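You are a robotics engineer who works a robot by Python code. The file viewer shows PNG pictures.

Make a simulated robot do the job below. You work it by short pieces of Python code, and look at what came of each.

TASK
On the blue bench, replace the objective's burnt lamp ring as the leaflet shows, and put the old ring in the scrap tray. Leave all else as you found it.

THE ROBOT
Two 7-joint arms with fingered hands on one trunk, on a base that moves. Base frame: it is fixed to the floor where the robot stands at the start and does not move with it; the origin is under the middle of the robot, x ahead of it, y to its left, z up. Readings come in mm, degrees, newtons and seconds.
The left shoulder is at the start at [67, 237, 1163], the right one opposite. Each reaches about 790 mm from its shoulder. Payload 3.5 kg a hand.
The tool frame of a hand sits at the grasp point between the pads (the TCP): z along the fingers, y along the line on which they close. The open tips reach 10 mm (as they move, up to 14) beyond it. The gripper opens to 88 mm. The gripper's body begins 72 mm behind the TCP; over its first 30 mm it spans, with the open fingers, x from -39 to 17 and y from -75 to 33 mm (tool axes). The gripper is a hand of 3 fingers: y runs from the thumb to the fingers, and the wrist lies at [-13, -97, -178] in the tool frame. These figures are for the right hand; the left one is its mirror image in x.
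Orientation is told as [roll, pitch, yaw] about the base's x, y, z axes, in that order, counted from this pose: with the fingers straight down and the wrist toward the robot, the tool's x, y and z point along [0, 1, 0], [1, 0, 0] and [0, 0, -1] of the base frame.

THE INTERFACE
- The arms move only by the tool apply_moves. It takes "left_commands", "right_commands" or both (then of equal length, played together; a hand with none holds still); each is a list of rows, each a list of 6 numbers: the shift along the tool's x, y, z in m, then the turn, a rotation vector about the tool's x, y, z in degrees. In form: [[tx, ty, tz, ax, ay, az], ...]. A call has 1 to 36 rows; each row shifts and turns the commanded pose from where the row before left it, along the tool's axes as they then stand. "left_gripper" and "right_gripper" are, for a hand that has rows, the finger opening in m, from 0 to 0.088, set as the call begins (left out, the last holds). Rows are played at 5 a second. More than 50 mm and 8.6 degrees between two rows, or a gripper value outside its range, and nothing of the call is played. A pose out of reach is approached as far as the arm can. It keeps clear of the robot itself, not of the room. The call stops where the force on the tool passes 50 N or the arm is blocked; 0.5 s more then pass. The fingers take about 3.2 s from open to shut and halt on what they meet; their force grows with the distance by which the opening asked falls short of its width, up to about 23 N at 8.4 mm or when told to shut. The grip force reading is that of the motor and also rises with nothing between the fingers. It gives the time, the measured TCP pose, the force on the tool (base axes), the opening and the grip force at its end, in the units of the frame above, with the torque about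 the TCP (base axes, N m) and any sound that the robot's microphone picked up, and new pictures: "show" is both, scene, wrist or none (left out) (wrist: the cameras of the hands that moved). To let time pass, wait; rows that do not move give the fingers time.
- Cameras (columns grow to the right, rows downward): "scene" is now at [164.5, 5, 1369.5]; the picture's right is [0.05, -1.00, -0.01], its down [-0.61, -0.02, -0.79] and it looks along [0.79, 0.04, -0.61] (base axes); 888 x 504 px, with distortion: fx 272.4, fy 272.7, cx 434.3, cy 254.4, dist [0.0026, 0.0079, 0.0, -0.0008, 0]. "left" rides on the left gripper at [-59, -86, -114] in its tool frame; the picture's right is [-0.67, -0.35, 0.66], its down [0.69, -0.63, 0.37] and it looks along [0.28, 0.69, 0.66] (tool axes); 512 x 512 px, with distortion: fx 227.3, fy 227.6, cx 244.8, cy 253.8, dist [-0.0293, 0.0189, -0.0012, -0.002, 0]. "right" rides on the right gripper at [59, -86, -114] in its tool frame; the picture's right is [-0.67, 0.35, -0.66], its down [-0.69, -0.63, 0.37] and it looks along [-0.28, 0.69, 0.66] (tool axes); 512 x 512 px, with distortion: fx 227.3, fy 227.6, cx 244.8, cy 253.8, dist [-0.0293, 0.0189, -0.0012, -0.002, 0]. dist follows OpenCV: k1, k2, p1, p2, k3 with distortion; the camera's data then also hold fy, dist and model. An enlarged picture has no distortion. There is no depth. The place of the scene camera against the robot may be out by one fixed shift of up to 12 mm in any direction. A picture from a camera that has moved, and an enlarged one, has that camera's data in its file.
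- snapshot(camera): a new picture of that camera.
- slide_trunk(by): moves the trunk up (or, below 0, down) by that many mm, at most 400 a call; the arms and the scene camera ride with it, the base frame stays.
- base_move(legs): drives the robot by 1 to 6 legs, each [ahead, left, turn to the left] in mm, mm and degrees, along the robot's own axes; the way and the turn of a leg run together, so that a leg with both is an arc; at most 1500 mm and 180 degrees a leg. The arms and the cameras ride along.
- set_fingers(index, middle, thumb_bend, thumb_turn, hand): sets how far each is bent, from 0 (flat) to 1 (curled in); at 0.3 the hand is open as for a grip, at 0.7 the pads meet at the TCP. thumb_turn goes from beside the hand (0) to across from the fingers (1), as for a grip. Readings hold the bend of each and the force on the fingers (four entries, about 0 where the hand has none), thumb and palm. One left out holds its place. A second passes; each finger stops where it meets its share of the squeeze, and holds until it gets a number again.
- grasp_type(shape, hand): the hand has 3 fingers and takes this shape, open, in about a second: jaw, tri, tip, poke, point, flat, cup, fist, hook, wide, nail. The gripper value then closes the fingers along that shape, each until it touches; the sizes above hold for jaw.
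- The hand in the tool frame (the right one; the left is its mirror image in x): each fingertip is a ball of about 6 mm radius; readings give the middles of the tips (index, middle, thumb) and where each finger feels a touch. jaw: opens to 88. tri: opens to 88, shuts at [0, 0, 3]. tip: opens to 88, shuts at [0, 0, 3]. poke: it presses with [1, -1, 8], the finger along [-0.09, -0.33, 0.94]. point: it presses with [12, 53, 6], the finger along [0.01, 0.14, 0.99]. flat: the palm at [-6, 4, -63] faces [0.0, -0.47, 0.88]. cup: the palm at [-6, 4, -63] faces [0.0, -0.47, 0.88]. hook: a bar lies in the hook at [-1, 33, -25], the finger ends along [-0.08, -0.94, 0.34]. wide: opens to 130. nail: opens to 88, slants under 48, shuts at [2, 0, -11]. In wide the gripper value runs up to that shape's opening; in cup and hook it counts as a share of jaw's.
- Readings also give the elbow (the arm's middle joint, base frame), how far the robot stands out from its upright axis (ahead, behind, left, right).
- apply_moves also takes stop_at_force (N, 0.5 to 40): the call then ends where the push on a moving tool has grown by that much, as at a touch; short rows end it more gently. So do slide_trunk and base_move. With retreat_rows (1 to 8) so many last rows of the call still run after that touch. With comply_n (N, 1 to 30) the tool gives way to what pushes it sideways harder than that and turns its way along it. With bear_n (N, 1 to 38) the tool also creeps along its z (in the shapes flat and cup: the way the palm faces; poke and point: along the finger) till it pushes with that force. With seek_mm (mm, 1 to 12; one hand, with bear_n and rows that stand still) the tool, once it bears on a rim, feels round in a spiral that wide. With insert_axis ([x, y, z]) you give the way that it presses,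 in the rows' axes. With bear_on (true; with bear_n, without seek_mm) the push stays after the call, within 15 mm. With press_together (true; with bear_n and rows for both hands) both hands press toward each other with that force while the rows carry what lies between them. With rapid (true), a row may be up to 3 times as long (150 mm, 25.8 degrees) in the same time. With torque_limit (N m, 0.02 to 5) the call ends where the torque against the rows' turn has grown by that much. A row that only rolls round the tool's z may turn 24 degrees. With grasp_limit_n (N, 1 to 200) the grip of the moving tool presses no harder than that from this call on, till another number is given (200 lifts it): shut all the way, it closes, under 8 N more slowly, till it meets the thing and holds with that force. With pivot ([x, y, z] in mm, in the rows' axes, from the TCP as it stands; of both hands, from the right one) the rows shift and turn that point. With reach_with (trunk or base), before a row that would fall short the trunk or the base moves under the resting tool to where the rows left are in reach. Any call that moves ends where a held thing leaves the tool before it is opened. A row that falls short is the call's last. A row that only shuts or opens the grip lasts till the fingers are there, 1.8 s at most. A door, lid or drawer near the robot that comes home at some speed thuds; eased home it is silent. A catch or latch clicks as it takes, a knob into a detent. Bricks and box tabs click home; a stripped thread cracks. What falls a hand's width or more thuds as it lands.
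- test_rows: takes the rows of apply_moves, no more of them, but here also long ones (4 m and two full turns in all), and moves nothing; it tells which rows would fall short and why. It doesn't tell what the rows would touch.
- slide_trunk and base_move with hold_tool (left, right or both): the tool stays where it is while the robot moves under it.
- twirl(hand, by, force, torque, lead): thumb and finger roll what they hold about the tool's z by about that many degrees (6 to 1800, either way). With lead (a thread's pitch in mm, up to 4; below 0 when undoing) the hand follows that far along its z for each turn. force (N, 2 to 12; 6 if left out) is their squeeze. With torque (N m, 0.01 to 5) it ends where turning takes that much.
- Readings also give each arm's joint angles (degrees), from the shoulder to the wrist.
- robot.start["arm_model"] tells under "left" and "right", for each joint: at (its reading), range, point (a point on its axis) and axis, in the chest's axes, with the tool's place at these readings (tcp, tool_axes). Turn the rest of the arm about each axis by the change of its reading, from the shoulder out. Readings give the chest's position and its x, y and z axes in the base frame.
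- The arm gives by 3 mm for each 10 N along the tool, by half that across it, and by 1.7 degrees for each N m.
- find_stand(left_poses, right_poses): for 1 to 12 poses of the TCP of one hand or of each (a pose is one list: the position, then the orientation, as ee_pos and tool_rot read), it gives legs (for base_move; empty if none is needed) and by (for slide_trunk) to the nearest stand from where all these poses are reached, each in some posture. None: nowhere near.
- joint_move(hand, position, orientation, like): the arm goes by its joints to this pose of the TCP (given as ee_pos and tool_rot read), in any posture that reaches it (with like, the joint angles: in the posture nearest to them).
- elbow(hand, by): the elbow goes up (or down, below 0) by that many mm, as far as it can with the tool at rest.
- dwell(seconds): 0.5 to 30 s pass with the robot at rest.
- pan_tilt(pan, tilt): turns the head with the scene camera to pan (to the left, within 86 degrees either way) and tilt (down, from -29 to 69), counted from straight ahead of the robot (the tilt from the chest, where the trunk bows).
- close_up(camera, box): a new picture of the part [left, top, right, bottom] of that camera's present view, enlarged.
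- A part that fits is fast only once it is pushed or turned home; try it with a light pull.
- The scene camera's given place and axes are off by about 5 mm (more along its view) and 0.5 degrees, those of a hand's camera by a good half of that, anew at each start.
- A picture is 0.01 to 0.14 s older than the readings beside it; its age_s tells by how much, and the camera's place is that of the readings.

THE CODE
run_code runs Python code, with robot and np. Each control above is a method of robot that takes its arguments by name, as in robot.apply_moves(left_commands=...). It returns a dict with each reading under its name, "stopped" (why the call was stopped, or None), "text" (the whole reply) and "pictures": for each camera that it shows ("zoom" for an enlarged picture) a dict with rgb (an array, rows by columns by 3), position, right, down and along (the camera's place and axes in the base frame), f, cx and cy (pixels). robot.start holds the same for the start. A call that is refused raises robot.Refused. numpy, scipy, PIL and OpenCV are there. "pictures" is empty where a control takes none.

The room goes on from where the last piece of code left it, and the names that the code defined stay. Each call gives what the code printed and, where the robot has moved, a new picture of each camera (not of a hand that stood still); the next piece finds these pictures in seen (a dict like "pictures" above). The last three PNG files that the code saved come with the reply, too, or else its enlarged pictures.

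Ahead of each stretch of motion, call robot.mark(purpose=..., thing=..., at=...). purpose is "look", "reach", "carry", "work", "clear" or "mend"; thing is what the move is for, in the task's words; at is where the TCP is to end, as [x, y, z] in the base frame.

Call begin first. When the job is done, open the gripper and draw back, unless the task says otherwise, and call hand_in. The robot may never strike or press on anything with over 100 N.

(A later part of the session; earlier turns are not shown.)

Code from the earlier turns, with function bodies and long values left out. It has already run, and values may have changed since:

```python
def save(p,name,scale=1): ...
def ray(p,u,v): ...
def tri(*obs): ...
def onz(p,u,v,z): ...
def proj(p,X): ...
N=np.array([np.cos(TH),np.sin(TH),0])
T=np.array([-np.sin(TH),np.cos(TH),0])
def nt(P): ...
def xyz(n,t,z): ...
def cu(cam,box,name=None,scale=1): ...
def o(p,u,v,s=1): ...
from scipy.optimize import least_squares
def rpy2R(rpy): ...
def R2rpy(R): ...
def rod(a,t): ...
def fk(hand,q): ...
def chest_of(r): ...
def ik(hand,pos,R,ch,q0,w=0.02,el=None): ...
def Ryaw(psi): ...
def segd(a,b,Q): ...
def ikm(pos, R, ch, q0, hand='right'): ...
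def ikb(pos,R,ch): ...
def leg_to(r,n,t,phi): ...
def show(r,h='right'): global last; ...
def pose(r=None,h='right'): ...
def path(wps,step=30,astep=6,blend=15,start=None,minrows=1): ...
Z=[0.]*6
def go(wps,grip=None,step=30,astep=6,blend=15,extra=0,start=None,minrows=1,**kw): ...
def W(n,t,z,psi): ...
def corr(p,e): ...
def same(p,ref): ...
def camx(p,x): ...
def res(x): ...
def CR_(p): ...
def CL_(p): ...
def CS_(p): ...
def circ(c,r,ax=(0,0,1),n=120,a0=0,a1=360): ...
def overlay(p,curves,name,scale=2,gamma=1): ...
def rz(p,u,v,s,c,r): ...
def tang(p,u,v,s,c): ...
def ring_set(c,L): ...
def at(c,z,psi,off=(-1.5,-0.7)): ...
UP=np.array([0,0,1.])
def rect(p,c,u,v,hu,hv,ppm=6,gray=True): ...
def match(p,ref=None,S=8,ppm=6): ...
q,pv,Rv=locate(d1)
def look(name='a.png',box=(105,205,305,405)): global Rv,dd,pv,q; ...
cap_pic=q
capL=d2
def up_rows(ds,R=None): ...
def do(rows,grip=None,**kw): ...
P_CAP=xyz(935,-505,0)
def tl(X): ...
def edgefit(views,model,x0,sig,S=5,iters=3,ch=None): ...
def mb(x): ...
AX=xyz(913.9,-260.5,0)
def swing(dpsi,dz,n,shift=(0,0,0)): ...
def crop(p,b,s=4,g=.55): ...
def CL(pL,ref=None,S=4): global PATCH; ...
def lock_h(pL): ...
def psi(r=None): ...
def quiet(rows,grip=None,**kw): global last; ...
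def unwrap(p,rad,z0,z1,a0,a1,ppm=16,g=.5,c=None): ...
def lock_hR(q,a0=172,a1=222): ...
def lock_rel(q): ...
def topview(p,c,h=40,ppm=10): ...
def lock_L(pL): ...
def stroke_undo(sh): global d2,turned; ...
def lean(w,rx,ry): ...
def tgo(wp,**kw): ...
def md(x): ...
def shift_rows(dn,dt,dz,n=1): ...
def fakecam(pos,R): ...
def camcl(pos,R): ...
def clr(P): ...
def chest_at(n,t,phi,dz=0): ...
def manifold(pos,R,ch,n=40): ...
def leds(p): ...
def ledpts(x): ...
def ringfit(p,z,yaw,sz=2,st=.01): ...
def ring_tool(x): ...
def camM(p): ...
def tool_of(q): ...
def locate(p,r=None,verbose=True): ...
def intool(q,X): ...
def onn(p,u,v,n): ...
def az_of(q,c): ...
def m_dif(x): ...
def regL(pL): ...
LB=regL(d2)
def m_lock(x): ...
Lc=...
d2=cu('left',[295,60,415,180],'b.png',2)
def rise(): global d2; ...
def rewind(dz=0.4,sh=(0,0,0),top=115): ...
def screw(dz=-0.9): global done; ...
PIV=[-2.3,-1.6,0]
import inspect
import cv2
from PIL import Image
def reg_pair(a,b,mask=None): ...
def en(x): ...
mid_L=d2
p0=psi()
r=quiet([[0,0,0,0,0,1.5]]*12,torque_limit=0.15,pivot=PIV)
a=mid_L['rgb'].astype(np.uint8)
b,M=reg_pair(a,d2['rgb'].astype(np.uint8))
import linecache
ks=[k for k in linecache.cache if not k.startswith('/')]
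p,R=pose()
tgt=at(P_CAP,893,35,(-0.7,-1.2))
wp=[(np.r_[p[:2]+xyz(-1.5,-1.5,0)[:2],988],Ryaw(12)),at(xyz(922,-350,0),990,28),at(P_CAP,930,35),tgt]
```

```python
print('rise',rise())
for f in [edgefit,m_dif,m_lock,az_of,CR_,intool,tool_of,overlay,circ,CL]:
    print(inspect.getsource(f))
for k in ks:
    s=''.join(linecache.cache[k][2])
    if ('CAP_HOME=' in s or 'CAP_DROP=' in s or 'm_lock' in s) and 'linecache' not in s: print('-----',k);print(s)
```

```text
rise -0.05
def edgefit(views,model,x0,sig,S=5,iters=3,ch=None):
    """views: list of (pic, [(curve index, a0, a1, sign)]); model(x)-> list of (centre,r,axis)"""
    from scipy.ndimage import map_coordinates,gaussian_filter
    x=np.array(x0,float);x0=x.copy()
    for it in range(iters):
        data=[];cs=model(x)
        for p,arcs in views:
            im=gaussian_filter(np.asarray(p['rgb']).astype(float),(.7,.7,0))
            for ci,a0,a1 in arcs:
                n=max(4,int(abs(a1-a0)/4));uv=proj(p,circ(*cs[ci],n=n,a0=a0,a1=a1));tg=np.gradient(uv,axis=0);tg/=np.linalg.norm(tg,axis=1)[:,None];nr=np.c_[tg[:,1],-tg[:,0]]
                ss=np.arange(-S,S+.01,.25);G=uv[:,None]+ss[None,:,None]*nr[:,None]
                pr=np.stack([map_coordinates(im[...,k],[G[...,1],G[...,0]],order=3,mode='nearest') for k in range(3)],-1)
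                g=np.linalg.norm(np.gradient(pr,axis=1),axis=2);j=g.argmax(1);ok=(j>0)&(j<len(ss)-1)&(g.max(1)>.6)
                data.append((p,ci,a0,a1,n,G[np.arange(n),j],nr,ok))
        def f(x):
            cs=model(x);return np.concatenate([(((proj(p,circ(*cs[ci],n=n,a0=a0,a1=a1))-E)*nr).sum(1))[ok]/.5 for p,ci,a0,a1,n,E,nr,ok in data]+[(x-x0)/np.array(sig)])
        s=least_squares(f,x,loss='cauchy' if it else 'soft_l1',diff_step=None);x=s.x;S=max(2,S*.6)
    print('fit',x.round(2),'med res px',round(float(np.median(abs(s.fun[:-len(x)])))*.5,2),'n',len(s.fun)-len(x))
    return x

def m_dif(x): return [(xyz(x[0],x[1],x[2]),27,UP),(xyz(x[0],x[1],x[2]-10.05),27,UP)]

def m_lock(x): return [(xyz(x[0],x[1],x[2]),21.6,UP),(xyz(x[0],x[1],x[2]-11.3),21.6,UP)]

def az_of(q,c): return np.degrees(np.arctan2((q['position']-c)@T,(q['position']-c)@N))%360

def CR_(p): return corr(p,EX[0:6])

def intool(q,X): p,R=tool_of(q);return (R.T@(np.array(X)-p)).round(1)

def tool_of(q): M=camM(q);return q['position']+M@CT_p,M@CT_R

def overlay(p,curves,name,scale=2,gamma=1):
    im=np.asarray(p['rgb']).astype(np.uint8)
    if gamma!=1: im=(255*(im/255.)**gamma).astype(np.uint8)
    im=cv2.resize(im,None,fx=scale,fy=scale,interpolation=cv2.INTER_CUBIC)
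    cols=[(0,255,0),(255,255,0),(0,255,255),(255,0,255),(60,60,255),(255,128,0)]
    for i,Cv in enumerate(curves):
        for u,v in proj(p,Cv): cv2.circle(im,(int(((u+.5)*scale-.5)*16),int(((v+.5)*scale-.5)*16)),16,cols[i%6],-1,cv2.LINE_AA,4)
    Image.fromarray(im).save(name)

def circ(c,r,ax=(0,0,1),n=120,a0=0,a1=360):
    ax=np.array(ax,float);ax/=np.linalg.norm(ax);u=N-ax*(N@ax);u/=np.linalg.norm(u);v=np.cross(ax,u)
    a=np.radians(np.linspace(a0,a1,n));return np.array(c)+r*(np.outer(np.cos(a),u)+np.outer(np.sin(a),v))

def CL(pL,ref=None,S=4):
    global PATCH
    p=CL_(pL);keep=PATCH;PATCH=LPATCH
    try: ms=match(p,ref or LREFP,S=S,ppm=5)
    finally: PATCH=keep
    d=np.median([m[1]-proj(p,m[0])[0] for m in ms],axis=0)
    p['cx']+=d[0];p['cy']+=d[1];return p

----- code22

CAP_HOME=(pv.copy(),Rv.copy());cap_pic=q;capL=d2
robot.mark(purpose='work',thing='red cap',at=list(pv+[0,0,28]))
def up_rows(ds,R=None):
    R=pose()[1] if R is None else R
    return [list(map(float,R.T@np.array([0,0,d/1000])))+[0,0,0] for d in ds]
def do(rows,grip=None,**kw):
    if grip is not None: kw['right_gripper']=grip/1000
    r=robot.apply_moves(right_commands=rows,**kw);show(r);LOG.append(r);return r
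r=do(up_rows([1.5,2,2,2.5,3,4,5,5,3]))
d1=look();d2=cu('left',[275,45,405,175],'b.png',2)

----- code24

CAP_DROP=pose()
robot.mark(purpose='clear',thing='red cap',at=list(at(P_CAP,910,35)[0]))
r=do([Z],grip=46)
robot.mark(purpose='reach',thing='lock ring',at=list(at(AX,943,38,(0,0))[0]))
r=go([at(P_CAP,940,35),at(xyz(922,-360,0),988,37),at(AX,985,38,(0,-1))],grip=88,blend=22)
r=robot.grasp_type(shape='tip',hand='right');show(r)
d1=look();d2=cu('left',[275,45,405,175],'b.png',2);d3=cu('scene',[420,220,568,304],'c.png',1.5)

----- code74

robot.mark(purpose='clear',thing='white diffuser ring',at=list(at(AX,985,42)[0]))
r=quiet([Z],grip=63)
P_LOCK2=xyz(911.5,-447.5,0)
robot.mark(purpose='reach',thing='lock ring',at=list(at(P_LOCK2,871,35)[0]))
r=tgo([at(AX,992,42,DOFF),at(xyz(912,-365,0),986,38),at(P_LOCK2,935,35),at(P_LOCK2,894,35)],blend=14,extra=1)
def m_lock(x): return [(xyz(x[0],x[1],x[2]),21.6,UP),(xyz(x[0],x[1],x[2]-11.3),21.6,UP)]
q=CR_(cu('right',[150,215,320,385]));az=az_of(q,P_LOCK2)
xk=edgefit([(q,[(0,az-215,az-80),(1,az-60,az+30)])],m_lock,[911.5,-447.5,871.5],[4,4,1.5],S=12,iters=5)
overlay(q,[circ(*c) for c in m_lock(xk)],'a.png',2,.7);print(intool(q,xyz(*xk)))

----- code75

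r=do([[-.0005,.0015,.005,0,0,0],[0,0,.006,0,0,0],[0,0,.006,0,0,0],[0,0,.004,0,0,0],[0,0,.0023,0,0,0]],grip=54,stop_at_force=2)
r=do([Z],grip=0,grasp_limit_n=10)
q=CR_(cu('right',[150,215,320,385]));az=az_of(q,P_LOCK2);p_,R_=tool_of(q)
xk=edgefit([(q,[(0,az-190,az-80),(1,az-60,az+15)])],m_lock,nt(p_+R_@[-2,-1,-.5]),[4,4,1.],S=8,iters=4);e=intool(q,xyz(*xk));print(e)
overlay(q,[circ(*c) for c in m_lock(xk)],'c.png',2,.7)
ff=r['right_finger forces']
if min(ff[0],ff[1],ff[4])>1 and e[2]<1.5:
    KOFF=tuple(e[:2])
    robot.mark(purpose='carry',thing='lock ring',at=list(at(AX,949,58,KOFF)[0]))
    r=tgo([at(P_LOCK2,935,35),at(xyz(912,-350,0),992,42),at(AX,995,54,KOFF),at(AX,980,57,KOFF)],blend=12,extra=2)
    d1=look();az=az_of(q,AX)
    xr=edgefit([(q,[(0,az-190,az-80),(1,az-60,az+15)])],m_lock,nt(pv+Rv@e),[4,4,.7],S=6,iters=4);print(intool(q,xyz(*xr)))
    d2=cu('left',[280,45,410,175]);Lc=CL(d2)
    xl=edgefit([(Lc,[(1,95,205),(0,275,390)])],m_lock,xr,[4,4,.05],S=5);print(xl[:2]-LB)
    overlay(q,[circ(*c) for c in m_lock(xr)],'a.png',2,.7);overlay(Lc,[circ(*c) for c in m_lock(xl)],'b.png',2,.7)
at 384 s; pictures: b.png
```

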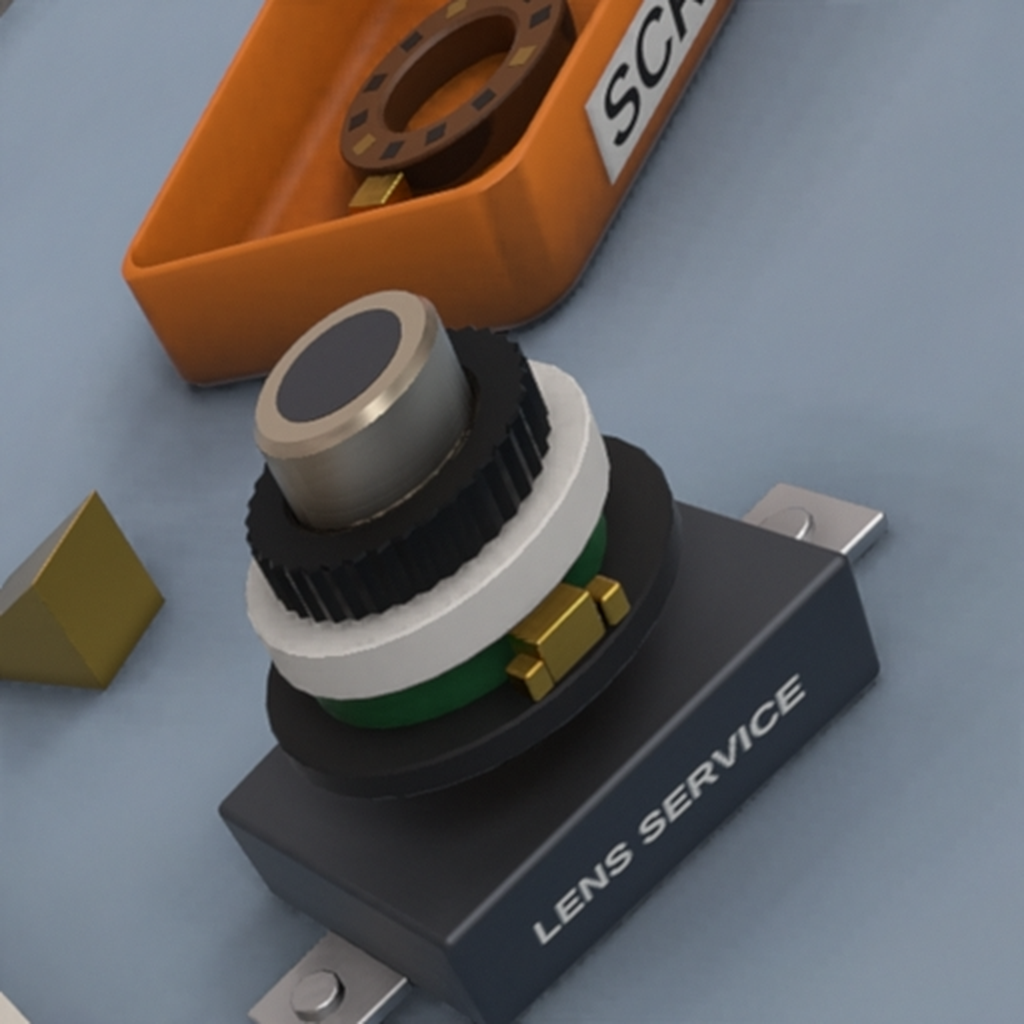

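```python
def m_cap5(x): return [(xyz(x[0],x[1],x[2]),x[3],UP),(xyz(x[0],x[1],x[2]-x[4]),x[3],UP)]
q=CR_(cu('right',[150,225,310,385]));az=az_of(q,P_CAP)
xc=edgefit([(q,[(0,az-250,az-80),(1,az-60,az+50)])],m_cap5,[935,-505,872,17.7,11.5],[4,4,.7,1,1],S=12,iters=5)
overlay(q,[circ(*c) for c in m_cap5(xc)],'a.png',2,.7);print(intool(q,xyz(*xc[:3])))
RC,HC=xc[3],xc[4]
def m_cap(x): return [(xyz(x[0],x[1],x[2]),RC,UP),(xyz(x[0],x[1],x[2]-HC),RC,UP)]
az0=az_of(cap_pic,AX)
xh=edgefit([(cap_pic,[(0,az0-170,az0-80),(1,az0-60,az0+10)])],m_cap,[913.9,-260.5,963.5],[2,2,1],S=8,iters=5)
overlay(cap_pic,[circ(*c) for c in m_cap(xh)],'b.png',2,.7);print(intool(cap_pic,xyz(*xh)))
Lc=CL(capL)
xhl=edgefit([(Lc,[(1,95,205),(0,275,390)])],m_cap,[913.9,-260.5,xh[2]],[3,3,.05],S=6)
overlay(Lc,[circ(*c) for c in m_cap(xhl)],'c.png',2,.7);print(LB)
```

```text
fit [ 936.96 -504.46  872.05   17.46   12.23] med res px 0.23 n 69
[-0.8  1.4 18.6]
fit [ 914.91 -260.43  963.39] med res px 0.25 n 39
[-1.3 -0.4 -4.8]
numpy/_core/fromnumeric.py:3860: RuntimeWarning: Mean of empty slice.
  return _methods._mean(a, axis=axis, dtype=dtype,
numpy/_core/_methods.py:144: RuntimeWarning: invalid value encountered in scalar divide
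  ret = ret.dtype.type(ret / rcount)
Traceback (most recent call last):
  File "code91", line 10, in <module>
    Lc=CL(capL)
  File "code33", line 10, in CL
    p['cx']+=d[0];p['cy']+=d[1];return p
             ~^^^
IndexError: invalid index to scalar variable.
at 384 s; pictures: a.png, b.png
```

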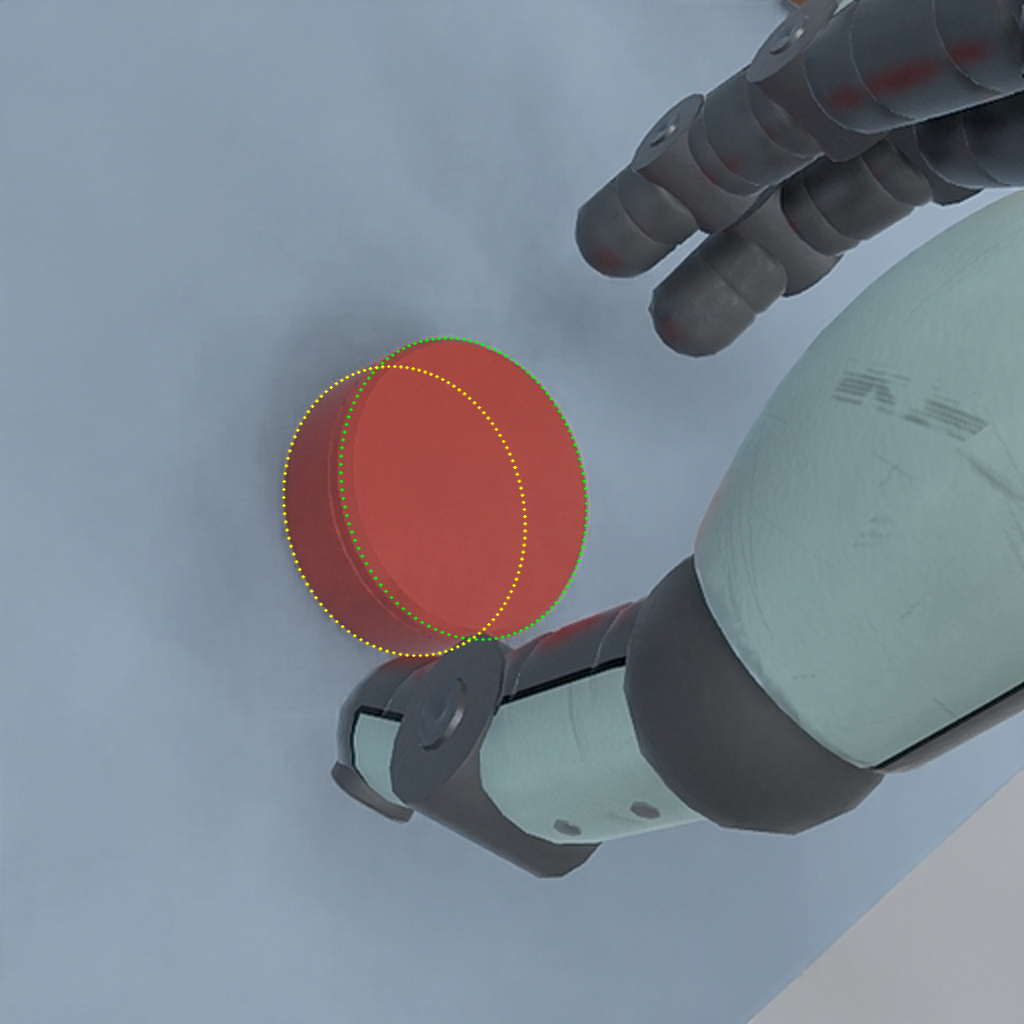

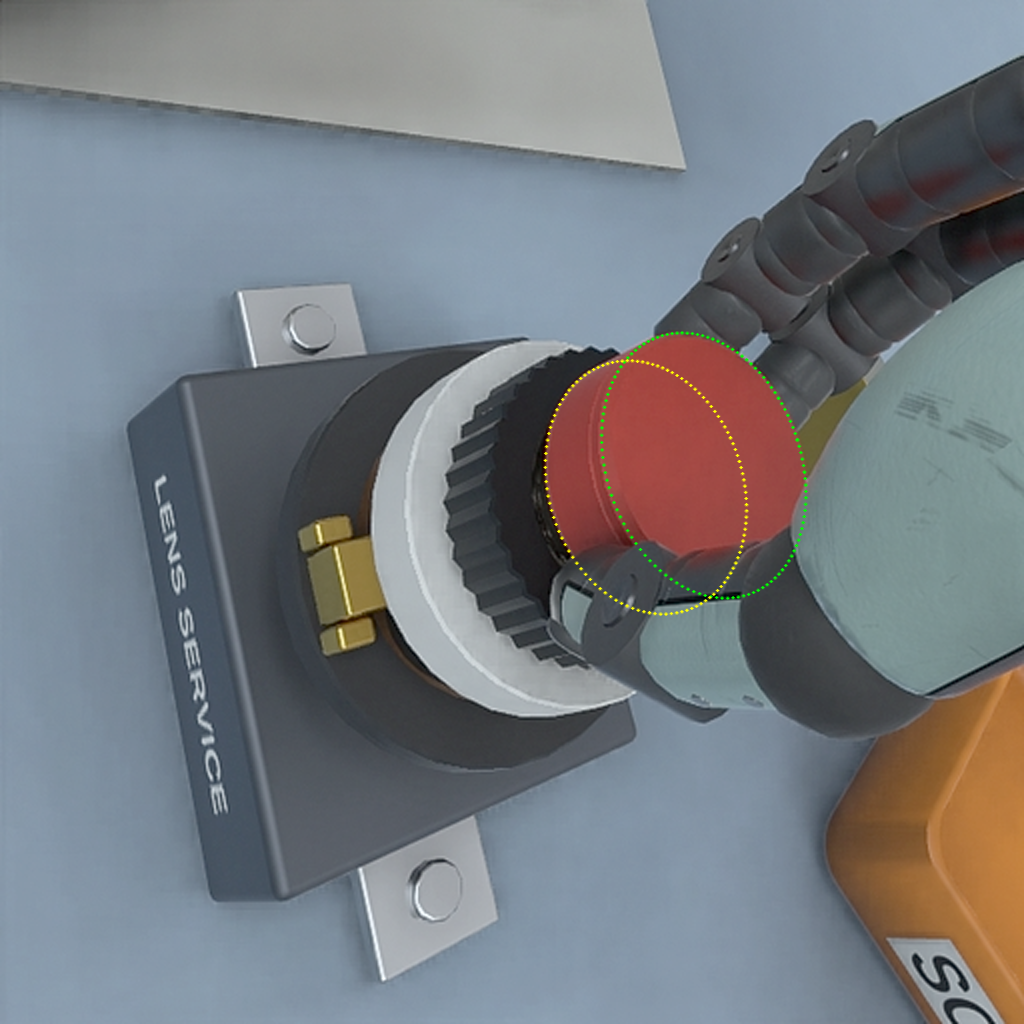

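```python
r=do([[.0006,.0018,.005,0,0,0],[0,0,.006,0,0,0],[0,0,.005,0,0,0],[0,0,.003,0,0,0],[0,0,.0018,0,0,0]],grip=46,stop_at_force=2)
r=do([Z],grip=0,grasp_limit_n=18)
q=CR_(cu('right',[150,215,320,385]));az=az_of(q,P_CAP);p_,R_=tool_of(q)
xk=edgefit([(q,[(0,az-170,az-80),(1,az-60,az+10)])],m_cap,nt(p_+R_@[-1.3,-.5,-2.]),[4,4,1.],S=8,iters=4);e=intool(q,xyz(*xk));print(e)
overlay(q,[circ(*c) for c in m_cap(xk)],'c.png',2,.7)
ff=r['right_finger forces'];print(r.get('right_touch'))
if min(ff[0],ff[1],ff[4])>2 and e[2]<0.5:
    COFF=tuple(e[:2])
    robot.mark(purpose='carry',thing='cap',at=list(at(AX,961,41,COFF)[0]))
    r=tgo([at(P_CAP,935,35),at(xyz(922,-350,0),992,38),at(AX,995,41,COFF),at(AX,980,41,COFF)],blend=12,extra=2)
    d1=look();az=az_of(q,AX)
    xr=edgefit([(q,[(0,az-170,az-80),(1,az-60,az+10)])],m_cap,nt(pv+Rv@e),[4,4,.7],S=6,iters=4);print(intool(q,xyz(*xr)))
    d2=cu('left',[280,45,410,175]);Lc=CL(d2)
    xl=edgefit([(Lc,[(1,95,205),(0,275,390)])],m_cap,xr,[4,4,.05],S=5);print(xl[:2]-LB)
    overlay(q,[circ(*c) for c in m_cap(xr)],'a.png',2,.7);overlay(Lc,[circ(*c) for c in m_cap(xl)],'b.png',2,.7)
```

```text
t 385.5 stop None | nt [ 935.4 -500.9  872.8] rp [-0.1  0.1] psi 34.7 | F [0.0, -0.1, -0.5] M [-0.03, -0.02, -0.04] | w 45.3 g 0.1 ff [0.0, 0.0, 0.0, 0.1, 0.0, 0.0]
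   tips [[5.3, 28.7, 3.4], [-10.1, 29.3, 3.1], [-0.7, -30.3, 2.1]] q [97.0, 86.8, -120.2, 110.9, -132.2, 22.2, -131.1] elb [ 707.6 -728.5 1233.2]
    right joints allow a turn about the tool's z of : [360.0, 0.0]
t 386.9 stop None | nt [ 935.6 -500.9  872.9] rp [-0.2  0.1] psi 34.8 | F [-0.7, 0.4, -0.6] M [0.03, 0.0, 0.02] | w 27.1 g 12.5 ff [7.0, 5.4, 0.0, 0.0, 11.5, 0.1]
   tips [[6.3, 16.1, 2.6], [-9.2, 20.4, 3.5], [0.7, -20.7, 2.7]] q [97.0, 86.8, -120.2, 110.8, -132.2, 22.2, -131.1] elb [ 707.6 -728.5 1233.2]
    left_mean force : [-0.1, 0.13, -0.05]
    right_mean force : [0.06, -0.15, 0.06]
    right_touch : [[3.6, 14.0, 3.4], [-7.9, 16.1, 3.1], [-1.5, -16.5, 1.0]]
    right joints allow a turn about the tool's z of : [360.0, 0.0]
fit [ 935.56 -500.76  873.22] med res px 0.39 n 22
[-0.6 -0.4 -2.7]
[[3.6, 14.0, 3.4], [-7.9, 16.1, 3.1], [-1.5, -16.5, 1.0]]
t 390.8 stop None | nt [ 913.1 -261.2  979.4] rp [0.2 0. ] psi 40.9 | F [1.1, 0.0, -0.4] M [0.0, -0.02, 0.0] | w 27.0 g 12.5 ff [6.2, 4.6, 0.0, 0.0, 9.7, 0.0]
   tips [[5.3, 17.4, 3.1], [-9.2, 20.4, 3.5], [1.0, -21.0, 2.6]] q [116.3, 57.6, -112.9, 107.9, -121.2, 42.5, -125.4] elb [ 770.  -581.4 1291.5]
    left_mean force : [-0.1, 0.04, 0.13]
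    right_mean force : [0.16, -0.12, -0.15]
    right_touch : [[3.2, 14.7, 2.8], [-8.7, 16.3, 2.6], [-0.5, -18.6, 2.3]]
    right joints allow a turn about the tool's z of : [330.0, -10.0]
vis [ 912.  -261.3  979.7] rpy [0.25, 0.12, 40.91] minus reading [-1.1 -0.1  0.3] e [ 0.68 -0.19 -2.39 -0.06 -0.06 -0.  ]
fit [ 915.2  -261.2   979.24] med res px 0.54 n 23
[-2.   2.5  0.4]
fit [ 915.62 -259.99  979.24] med res px 0.35 n 20
[ 915.49764877 -260.26148888]
at 391 s; pictures: scene, right, c.png, a.png, b.png
```

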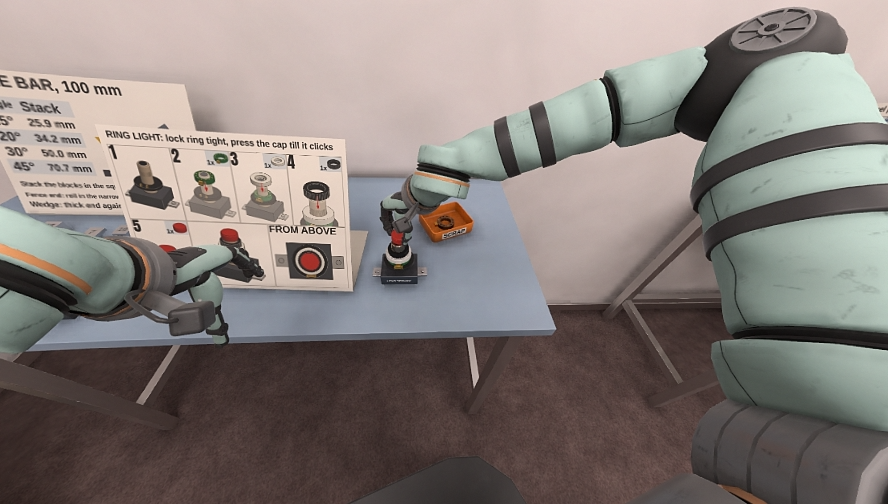

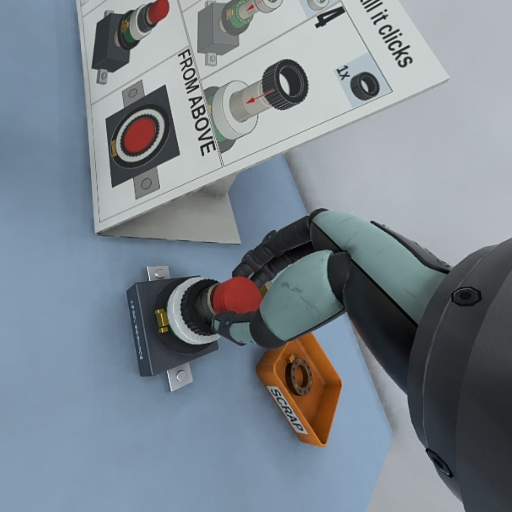

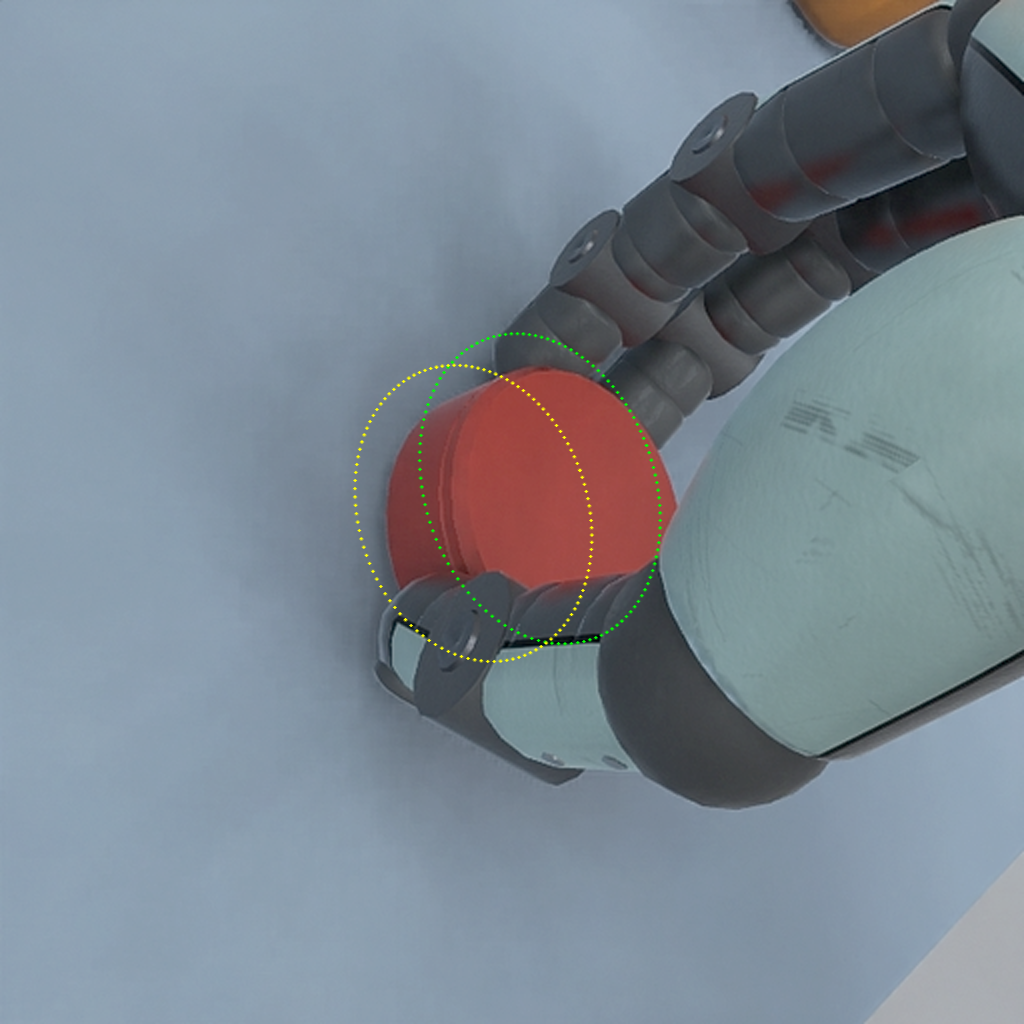

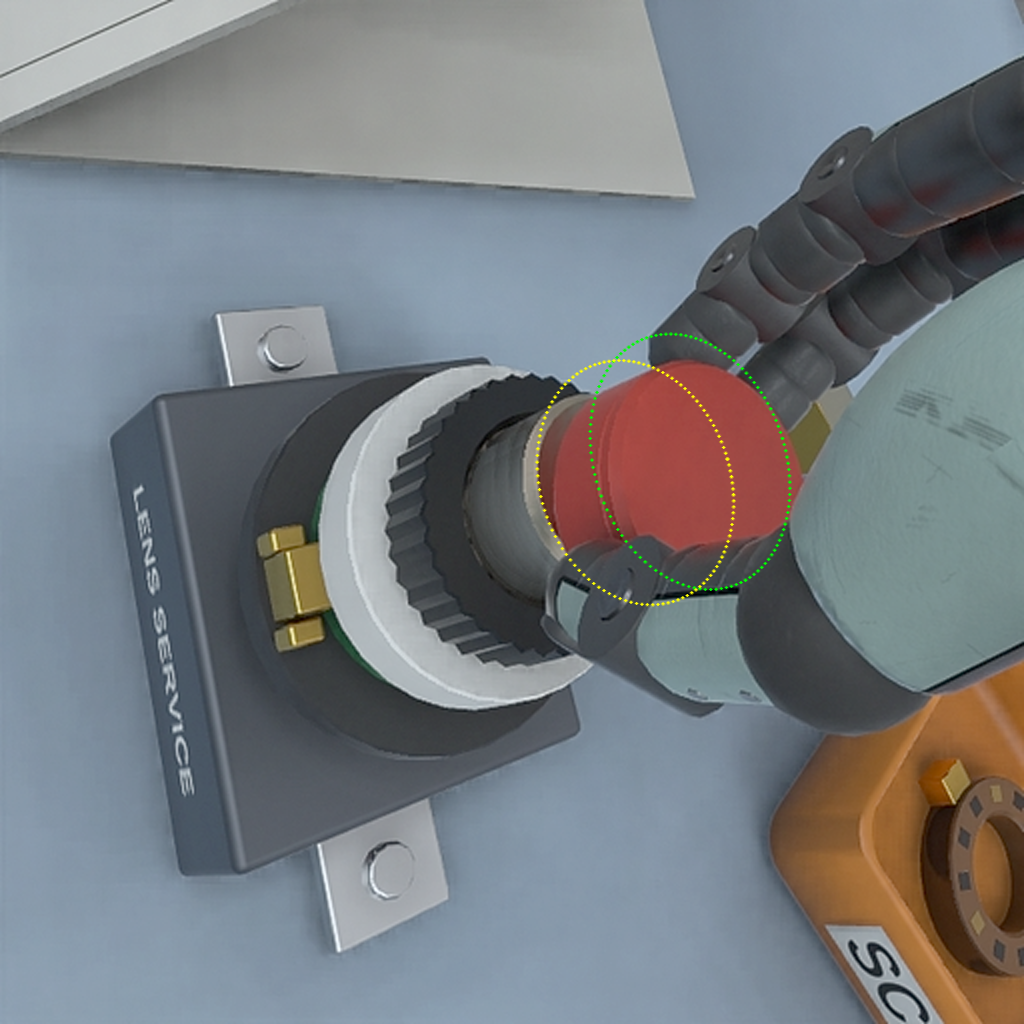

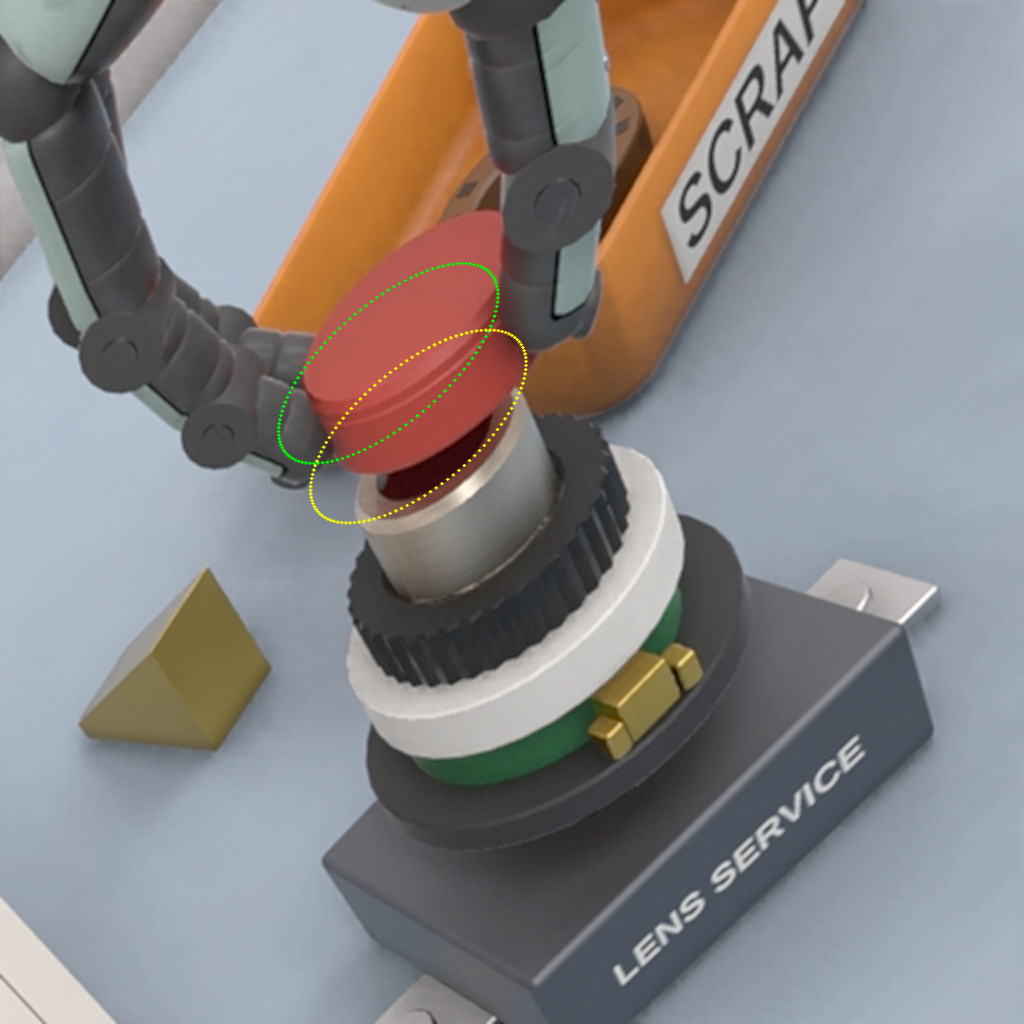

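```python
def cap_axis(x):
    a=UP+np.tan(np.radians(x[3]))*N+np.tan(np.radians(x[4]))*T;return a/np.linalg.norm(a)
def m_capt(x):
    a=cap_axis(x);c=xyz(x[0],x[1],x[2]);return [(c,RC,a),(c-HC*a,RC,a)]
def red_edge(p,excl=()):
    im=np.asarray(p['rgb']).astype(float);s=im.sum(2)+1
    m=((im[...,0]/s>.5)&(abs(im[...,1]-im[...,2])/s<.07)&(im[...,0]>62)).astype(np.uint8)
    m=cv2.morphologyEx(m,cv2.MORPH_OPEN,np.ones((3,3),np.uint8))
    n,lab,st,_=cv2.connectedComponentsWithStats(m);k=1+st[1:,4].argmax()
    c=max(cv2.findContours((lab==k).astype(np.uint8),cv2.RETR_EXTERNAL,cv2.CHAIN_APPROX_NONE)[0],key=len)[:,0].astype(float)
    for (l,t,r_,b) in excl: c=c[~((c[:,0]>l/2)&(c[:,0]<r_/2)&(c[:,1]>t/2)&(c[:,1]<b/2))]
    return c[::3]
from scipy.spatial import ConvexHull
def silfit(views,x0,sig):
    x0=np.array(x0,float)
    def f(x):
        out=[]
        P=np.vstack([circ(*c,n=181) for c in m_capt(x)])
        for p,E in views:
            h=ConvexHull(proj(p,P));out.append(((E@h.equations[:,:2].T+h.equations[:,2]).max(1)+.3)/.6)
        return np.concatenate(out+[(x-x0)/np.array(sig)])
    s=least_squares(f,x0,loss='soft_l1');s=least_squares(f,s.x,loss='cauchy')
    print('sil',s.x.round(2),'res',np.median(abs(s.fun[:-5]))*.6,'mouth',nt(m_capt(s.x)[1][0]));return s.x
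ER=red_edge(q,[(560,525,800,700),(780,470,900,600)]);EL=red_edge(Lc,[(495,200,600,360)])
xt=silfit([(q,ER),(Lc,EL)],[913,-262,984,0,0],[5,5,5,20,20])
silfit([(q,ER)],xt,[5,5,.3,20,20]);silfit([(Lc,EL)],xt,[5,5,.3,20,20])
overlay(q,[circ(*c) for c in m_capt(xt)],'a.png',2,.7);overlay(Lc,[circ(*c) for c in m_capt(xt)],'b.png',2,.7)
print(intool(q,xyz(*xt[:3])),Rv.T@cap_axis(xt))
cu('scene',[350,195,450,290],'c.png',1.5);
```

```text
sil [ 9.1367e+02 -2.6615e+02  9.8308e+02  1.5800e+00  6.9000e-01] res 0.8789291814479158 mouth [ 913.3 -266.3  970.9]
sil [ 9.1302e+02 -2.6623e+02  9.8309e+02 -1.2000e-01  1.1100e+00] res 0.6339567507508946 mouth [ 913.  -266.5  970.9]
sil [ 9.1902e+02 -2.6802e+02  9.7975e+02 -1.0000e-02  9.1000e-01] res 0.6098805392299369 mouth [ 919.  -268.2  967.5]
[-4.7 -1.9 -3.4] [-0.00459653  0.02659425 -0.99963574]
at 391 s; pictures: a.png, b.png, c.png
```

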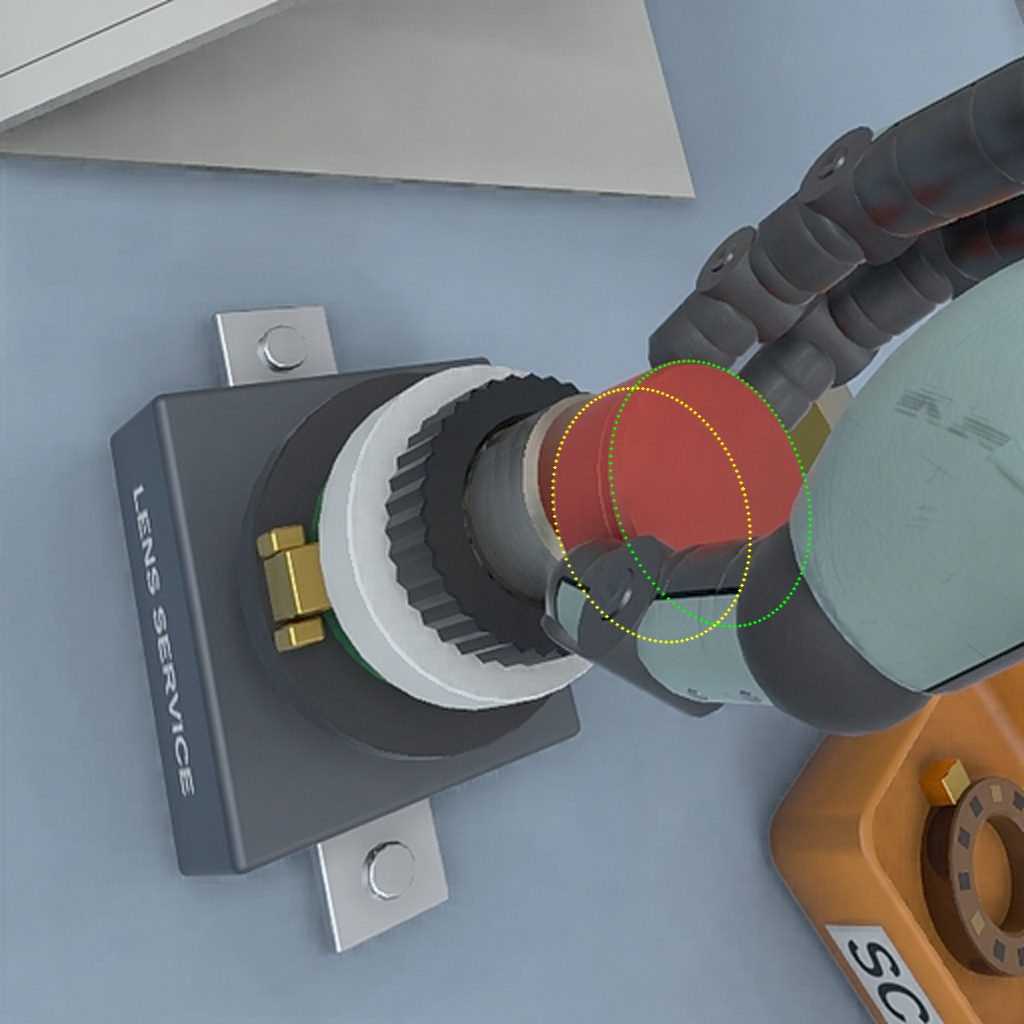

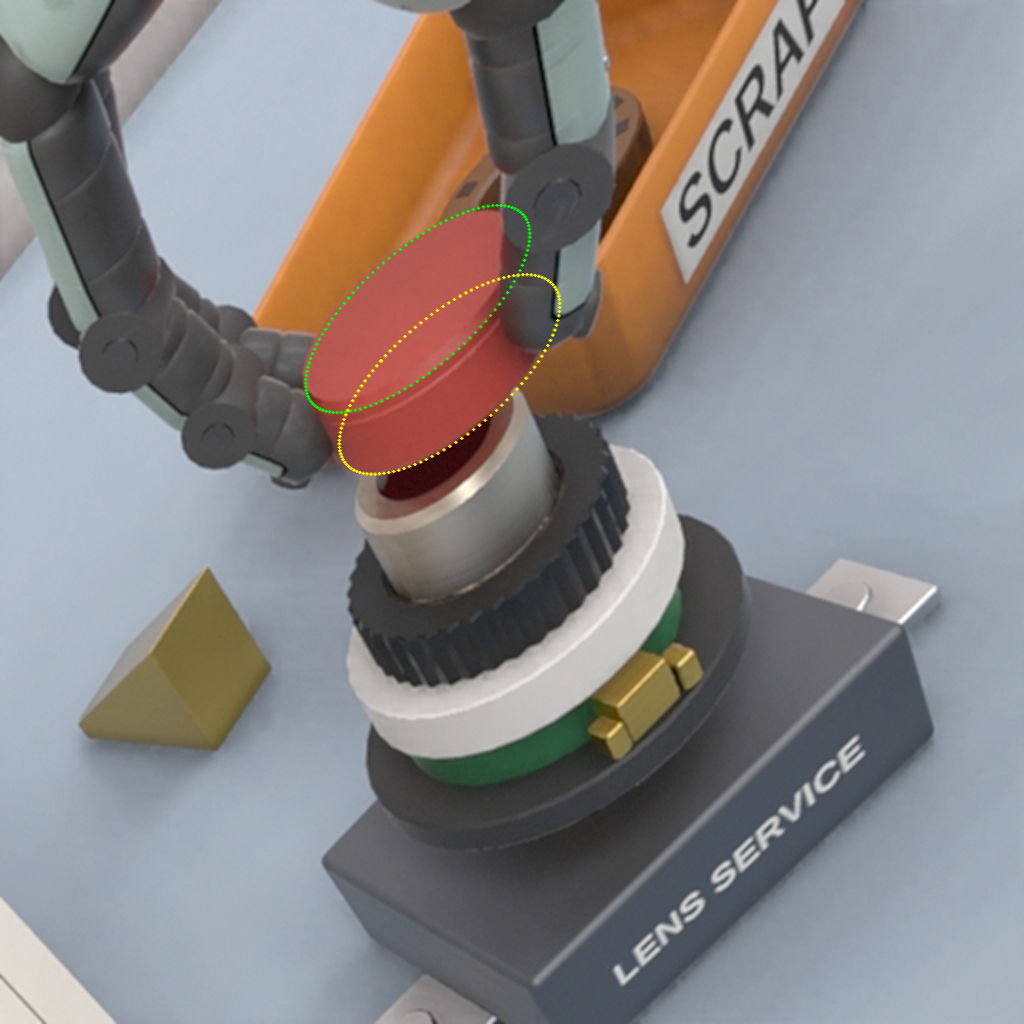

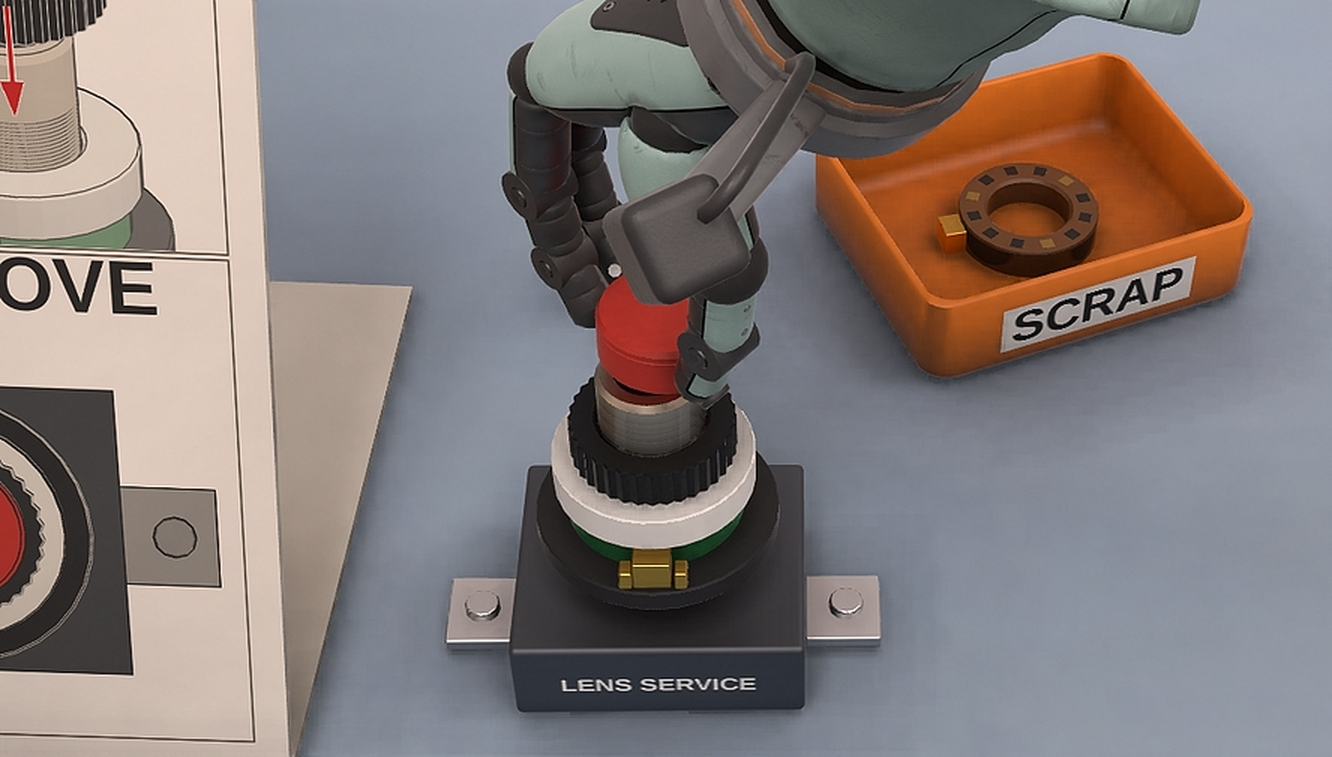

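```python
r=do(shift_rows(0.8,5.8,-4.5,3)+[Z])
def capmeasure(x0=None):
    global Lc,d2,xt
    look();d2=cu('left',[280,45,410,175]);Lc=CL(d2)
    if x0 is None: x0=list(nt(pv+Rv@np.array([-4.7,-1.9,-3.4])))+[0,0]
    def near(p,E,tol=6):
        h=ConvexHull(proj(p,np.vstack([circ(*c,n=181) for c in m_capt(x0)])));return E[abs((E@h.equations[:,:2].T+h.equations[:,2]).max(1))<tol]
    ER=near(q,red_edge(q,[(560,525,800,700),(780,470,900,600)]));EL=near(Lc,red_edge(Lc),9)
    xt=silfit([(q,ER),(Lc,EL)],x0,[5,5,5,20,20])
    overlay(q,[circ(*c) for c in m_capt(xt)],'a.png',2,.7);overlay(Lc,[circ(*c) for c in m_capt(xt)],'b.png',2,.7)
    print(intool(q,xyz(*xt[:3])))
capmeasure()
```

```text
t 391.8 stop None | nt [ 914.1 -255.2  972.9] rp [0.2 0. ] psi 40.9 | F [1.2, 0.4, 0.4] M [0.05, 0.02, -0.02] | w 27.0 g 12.2 ff [6.2, 4.6, 0.0, 0.1, 9.7, 0.0]
   tips [[5.3, 17.4, 3.1], [-9.2, 20.4, 3.5], [1.0, -21.0, 2.6]] q [115.6, 56.3, -112.7, 106.8, -121.6, 42.4, -124.8] elb [ 775.1 -577.6 1288.5]
    right_touch : [[2.9, 13.9, 3.8], [-8.2, 15.2, 3.5], [-0.2, -18.6, 1.8]]
    right joints allow a turn about the tool's z of : [330.0, -10.0]
vis [ 913.1 -256.4  975.7] rpy [0.25, 0.15, 40.92] minus reading [-1.  -1.3  2.8] e [ 1.27  1.55 -2.75 -0.04 -0.07 -0.08]
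sil [ 9.1527e+02 -2.6134e+02  9.7851e+02  1.2800e+00  3.4000e-01] res 0.485490524440064 mouth [ 915.  -261.4  966.3]
[-5.1 -1.5 -2.9]
at 392 s; pictures: scene, right, a.png, b.png
```

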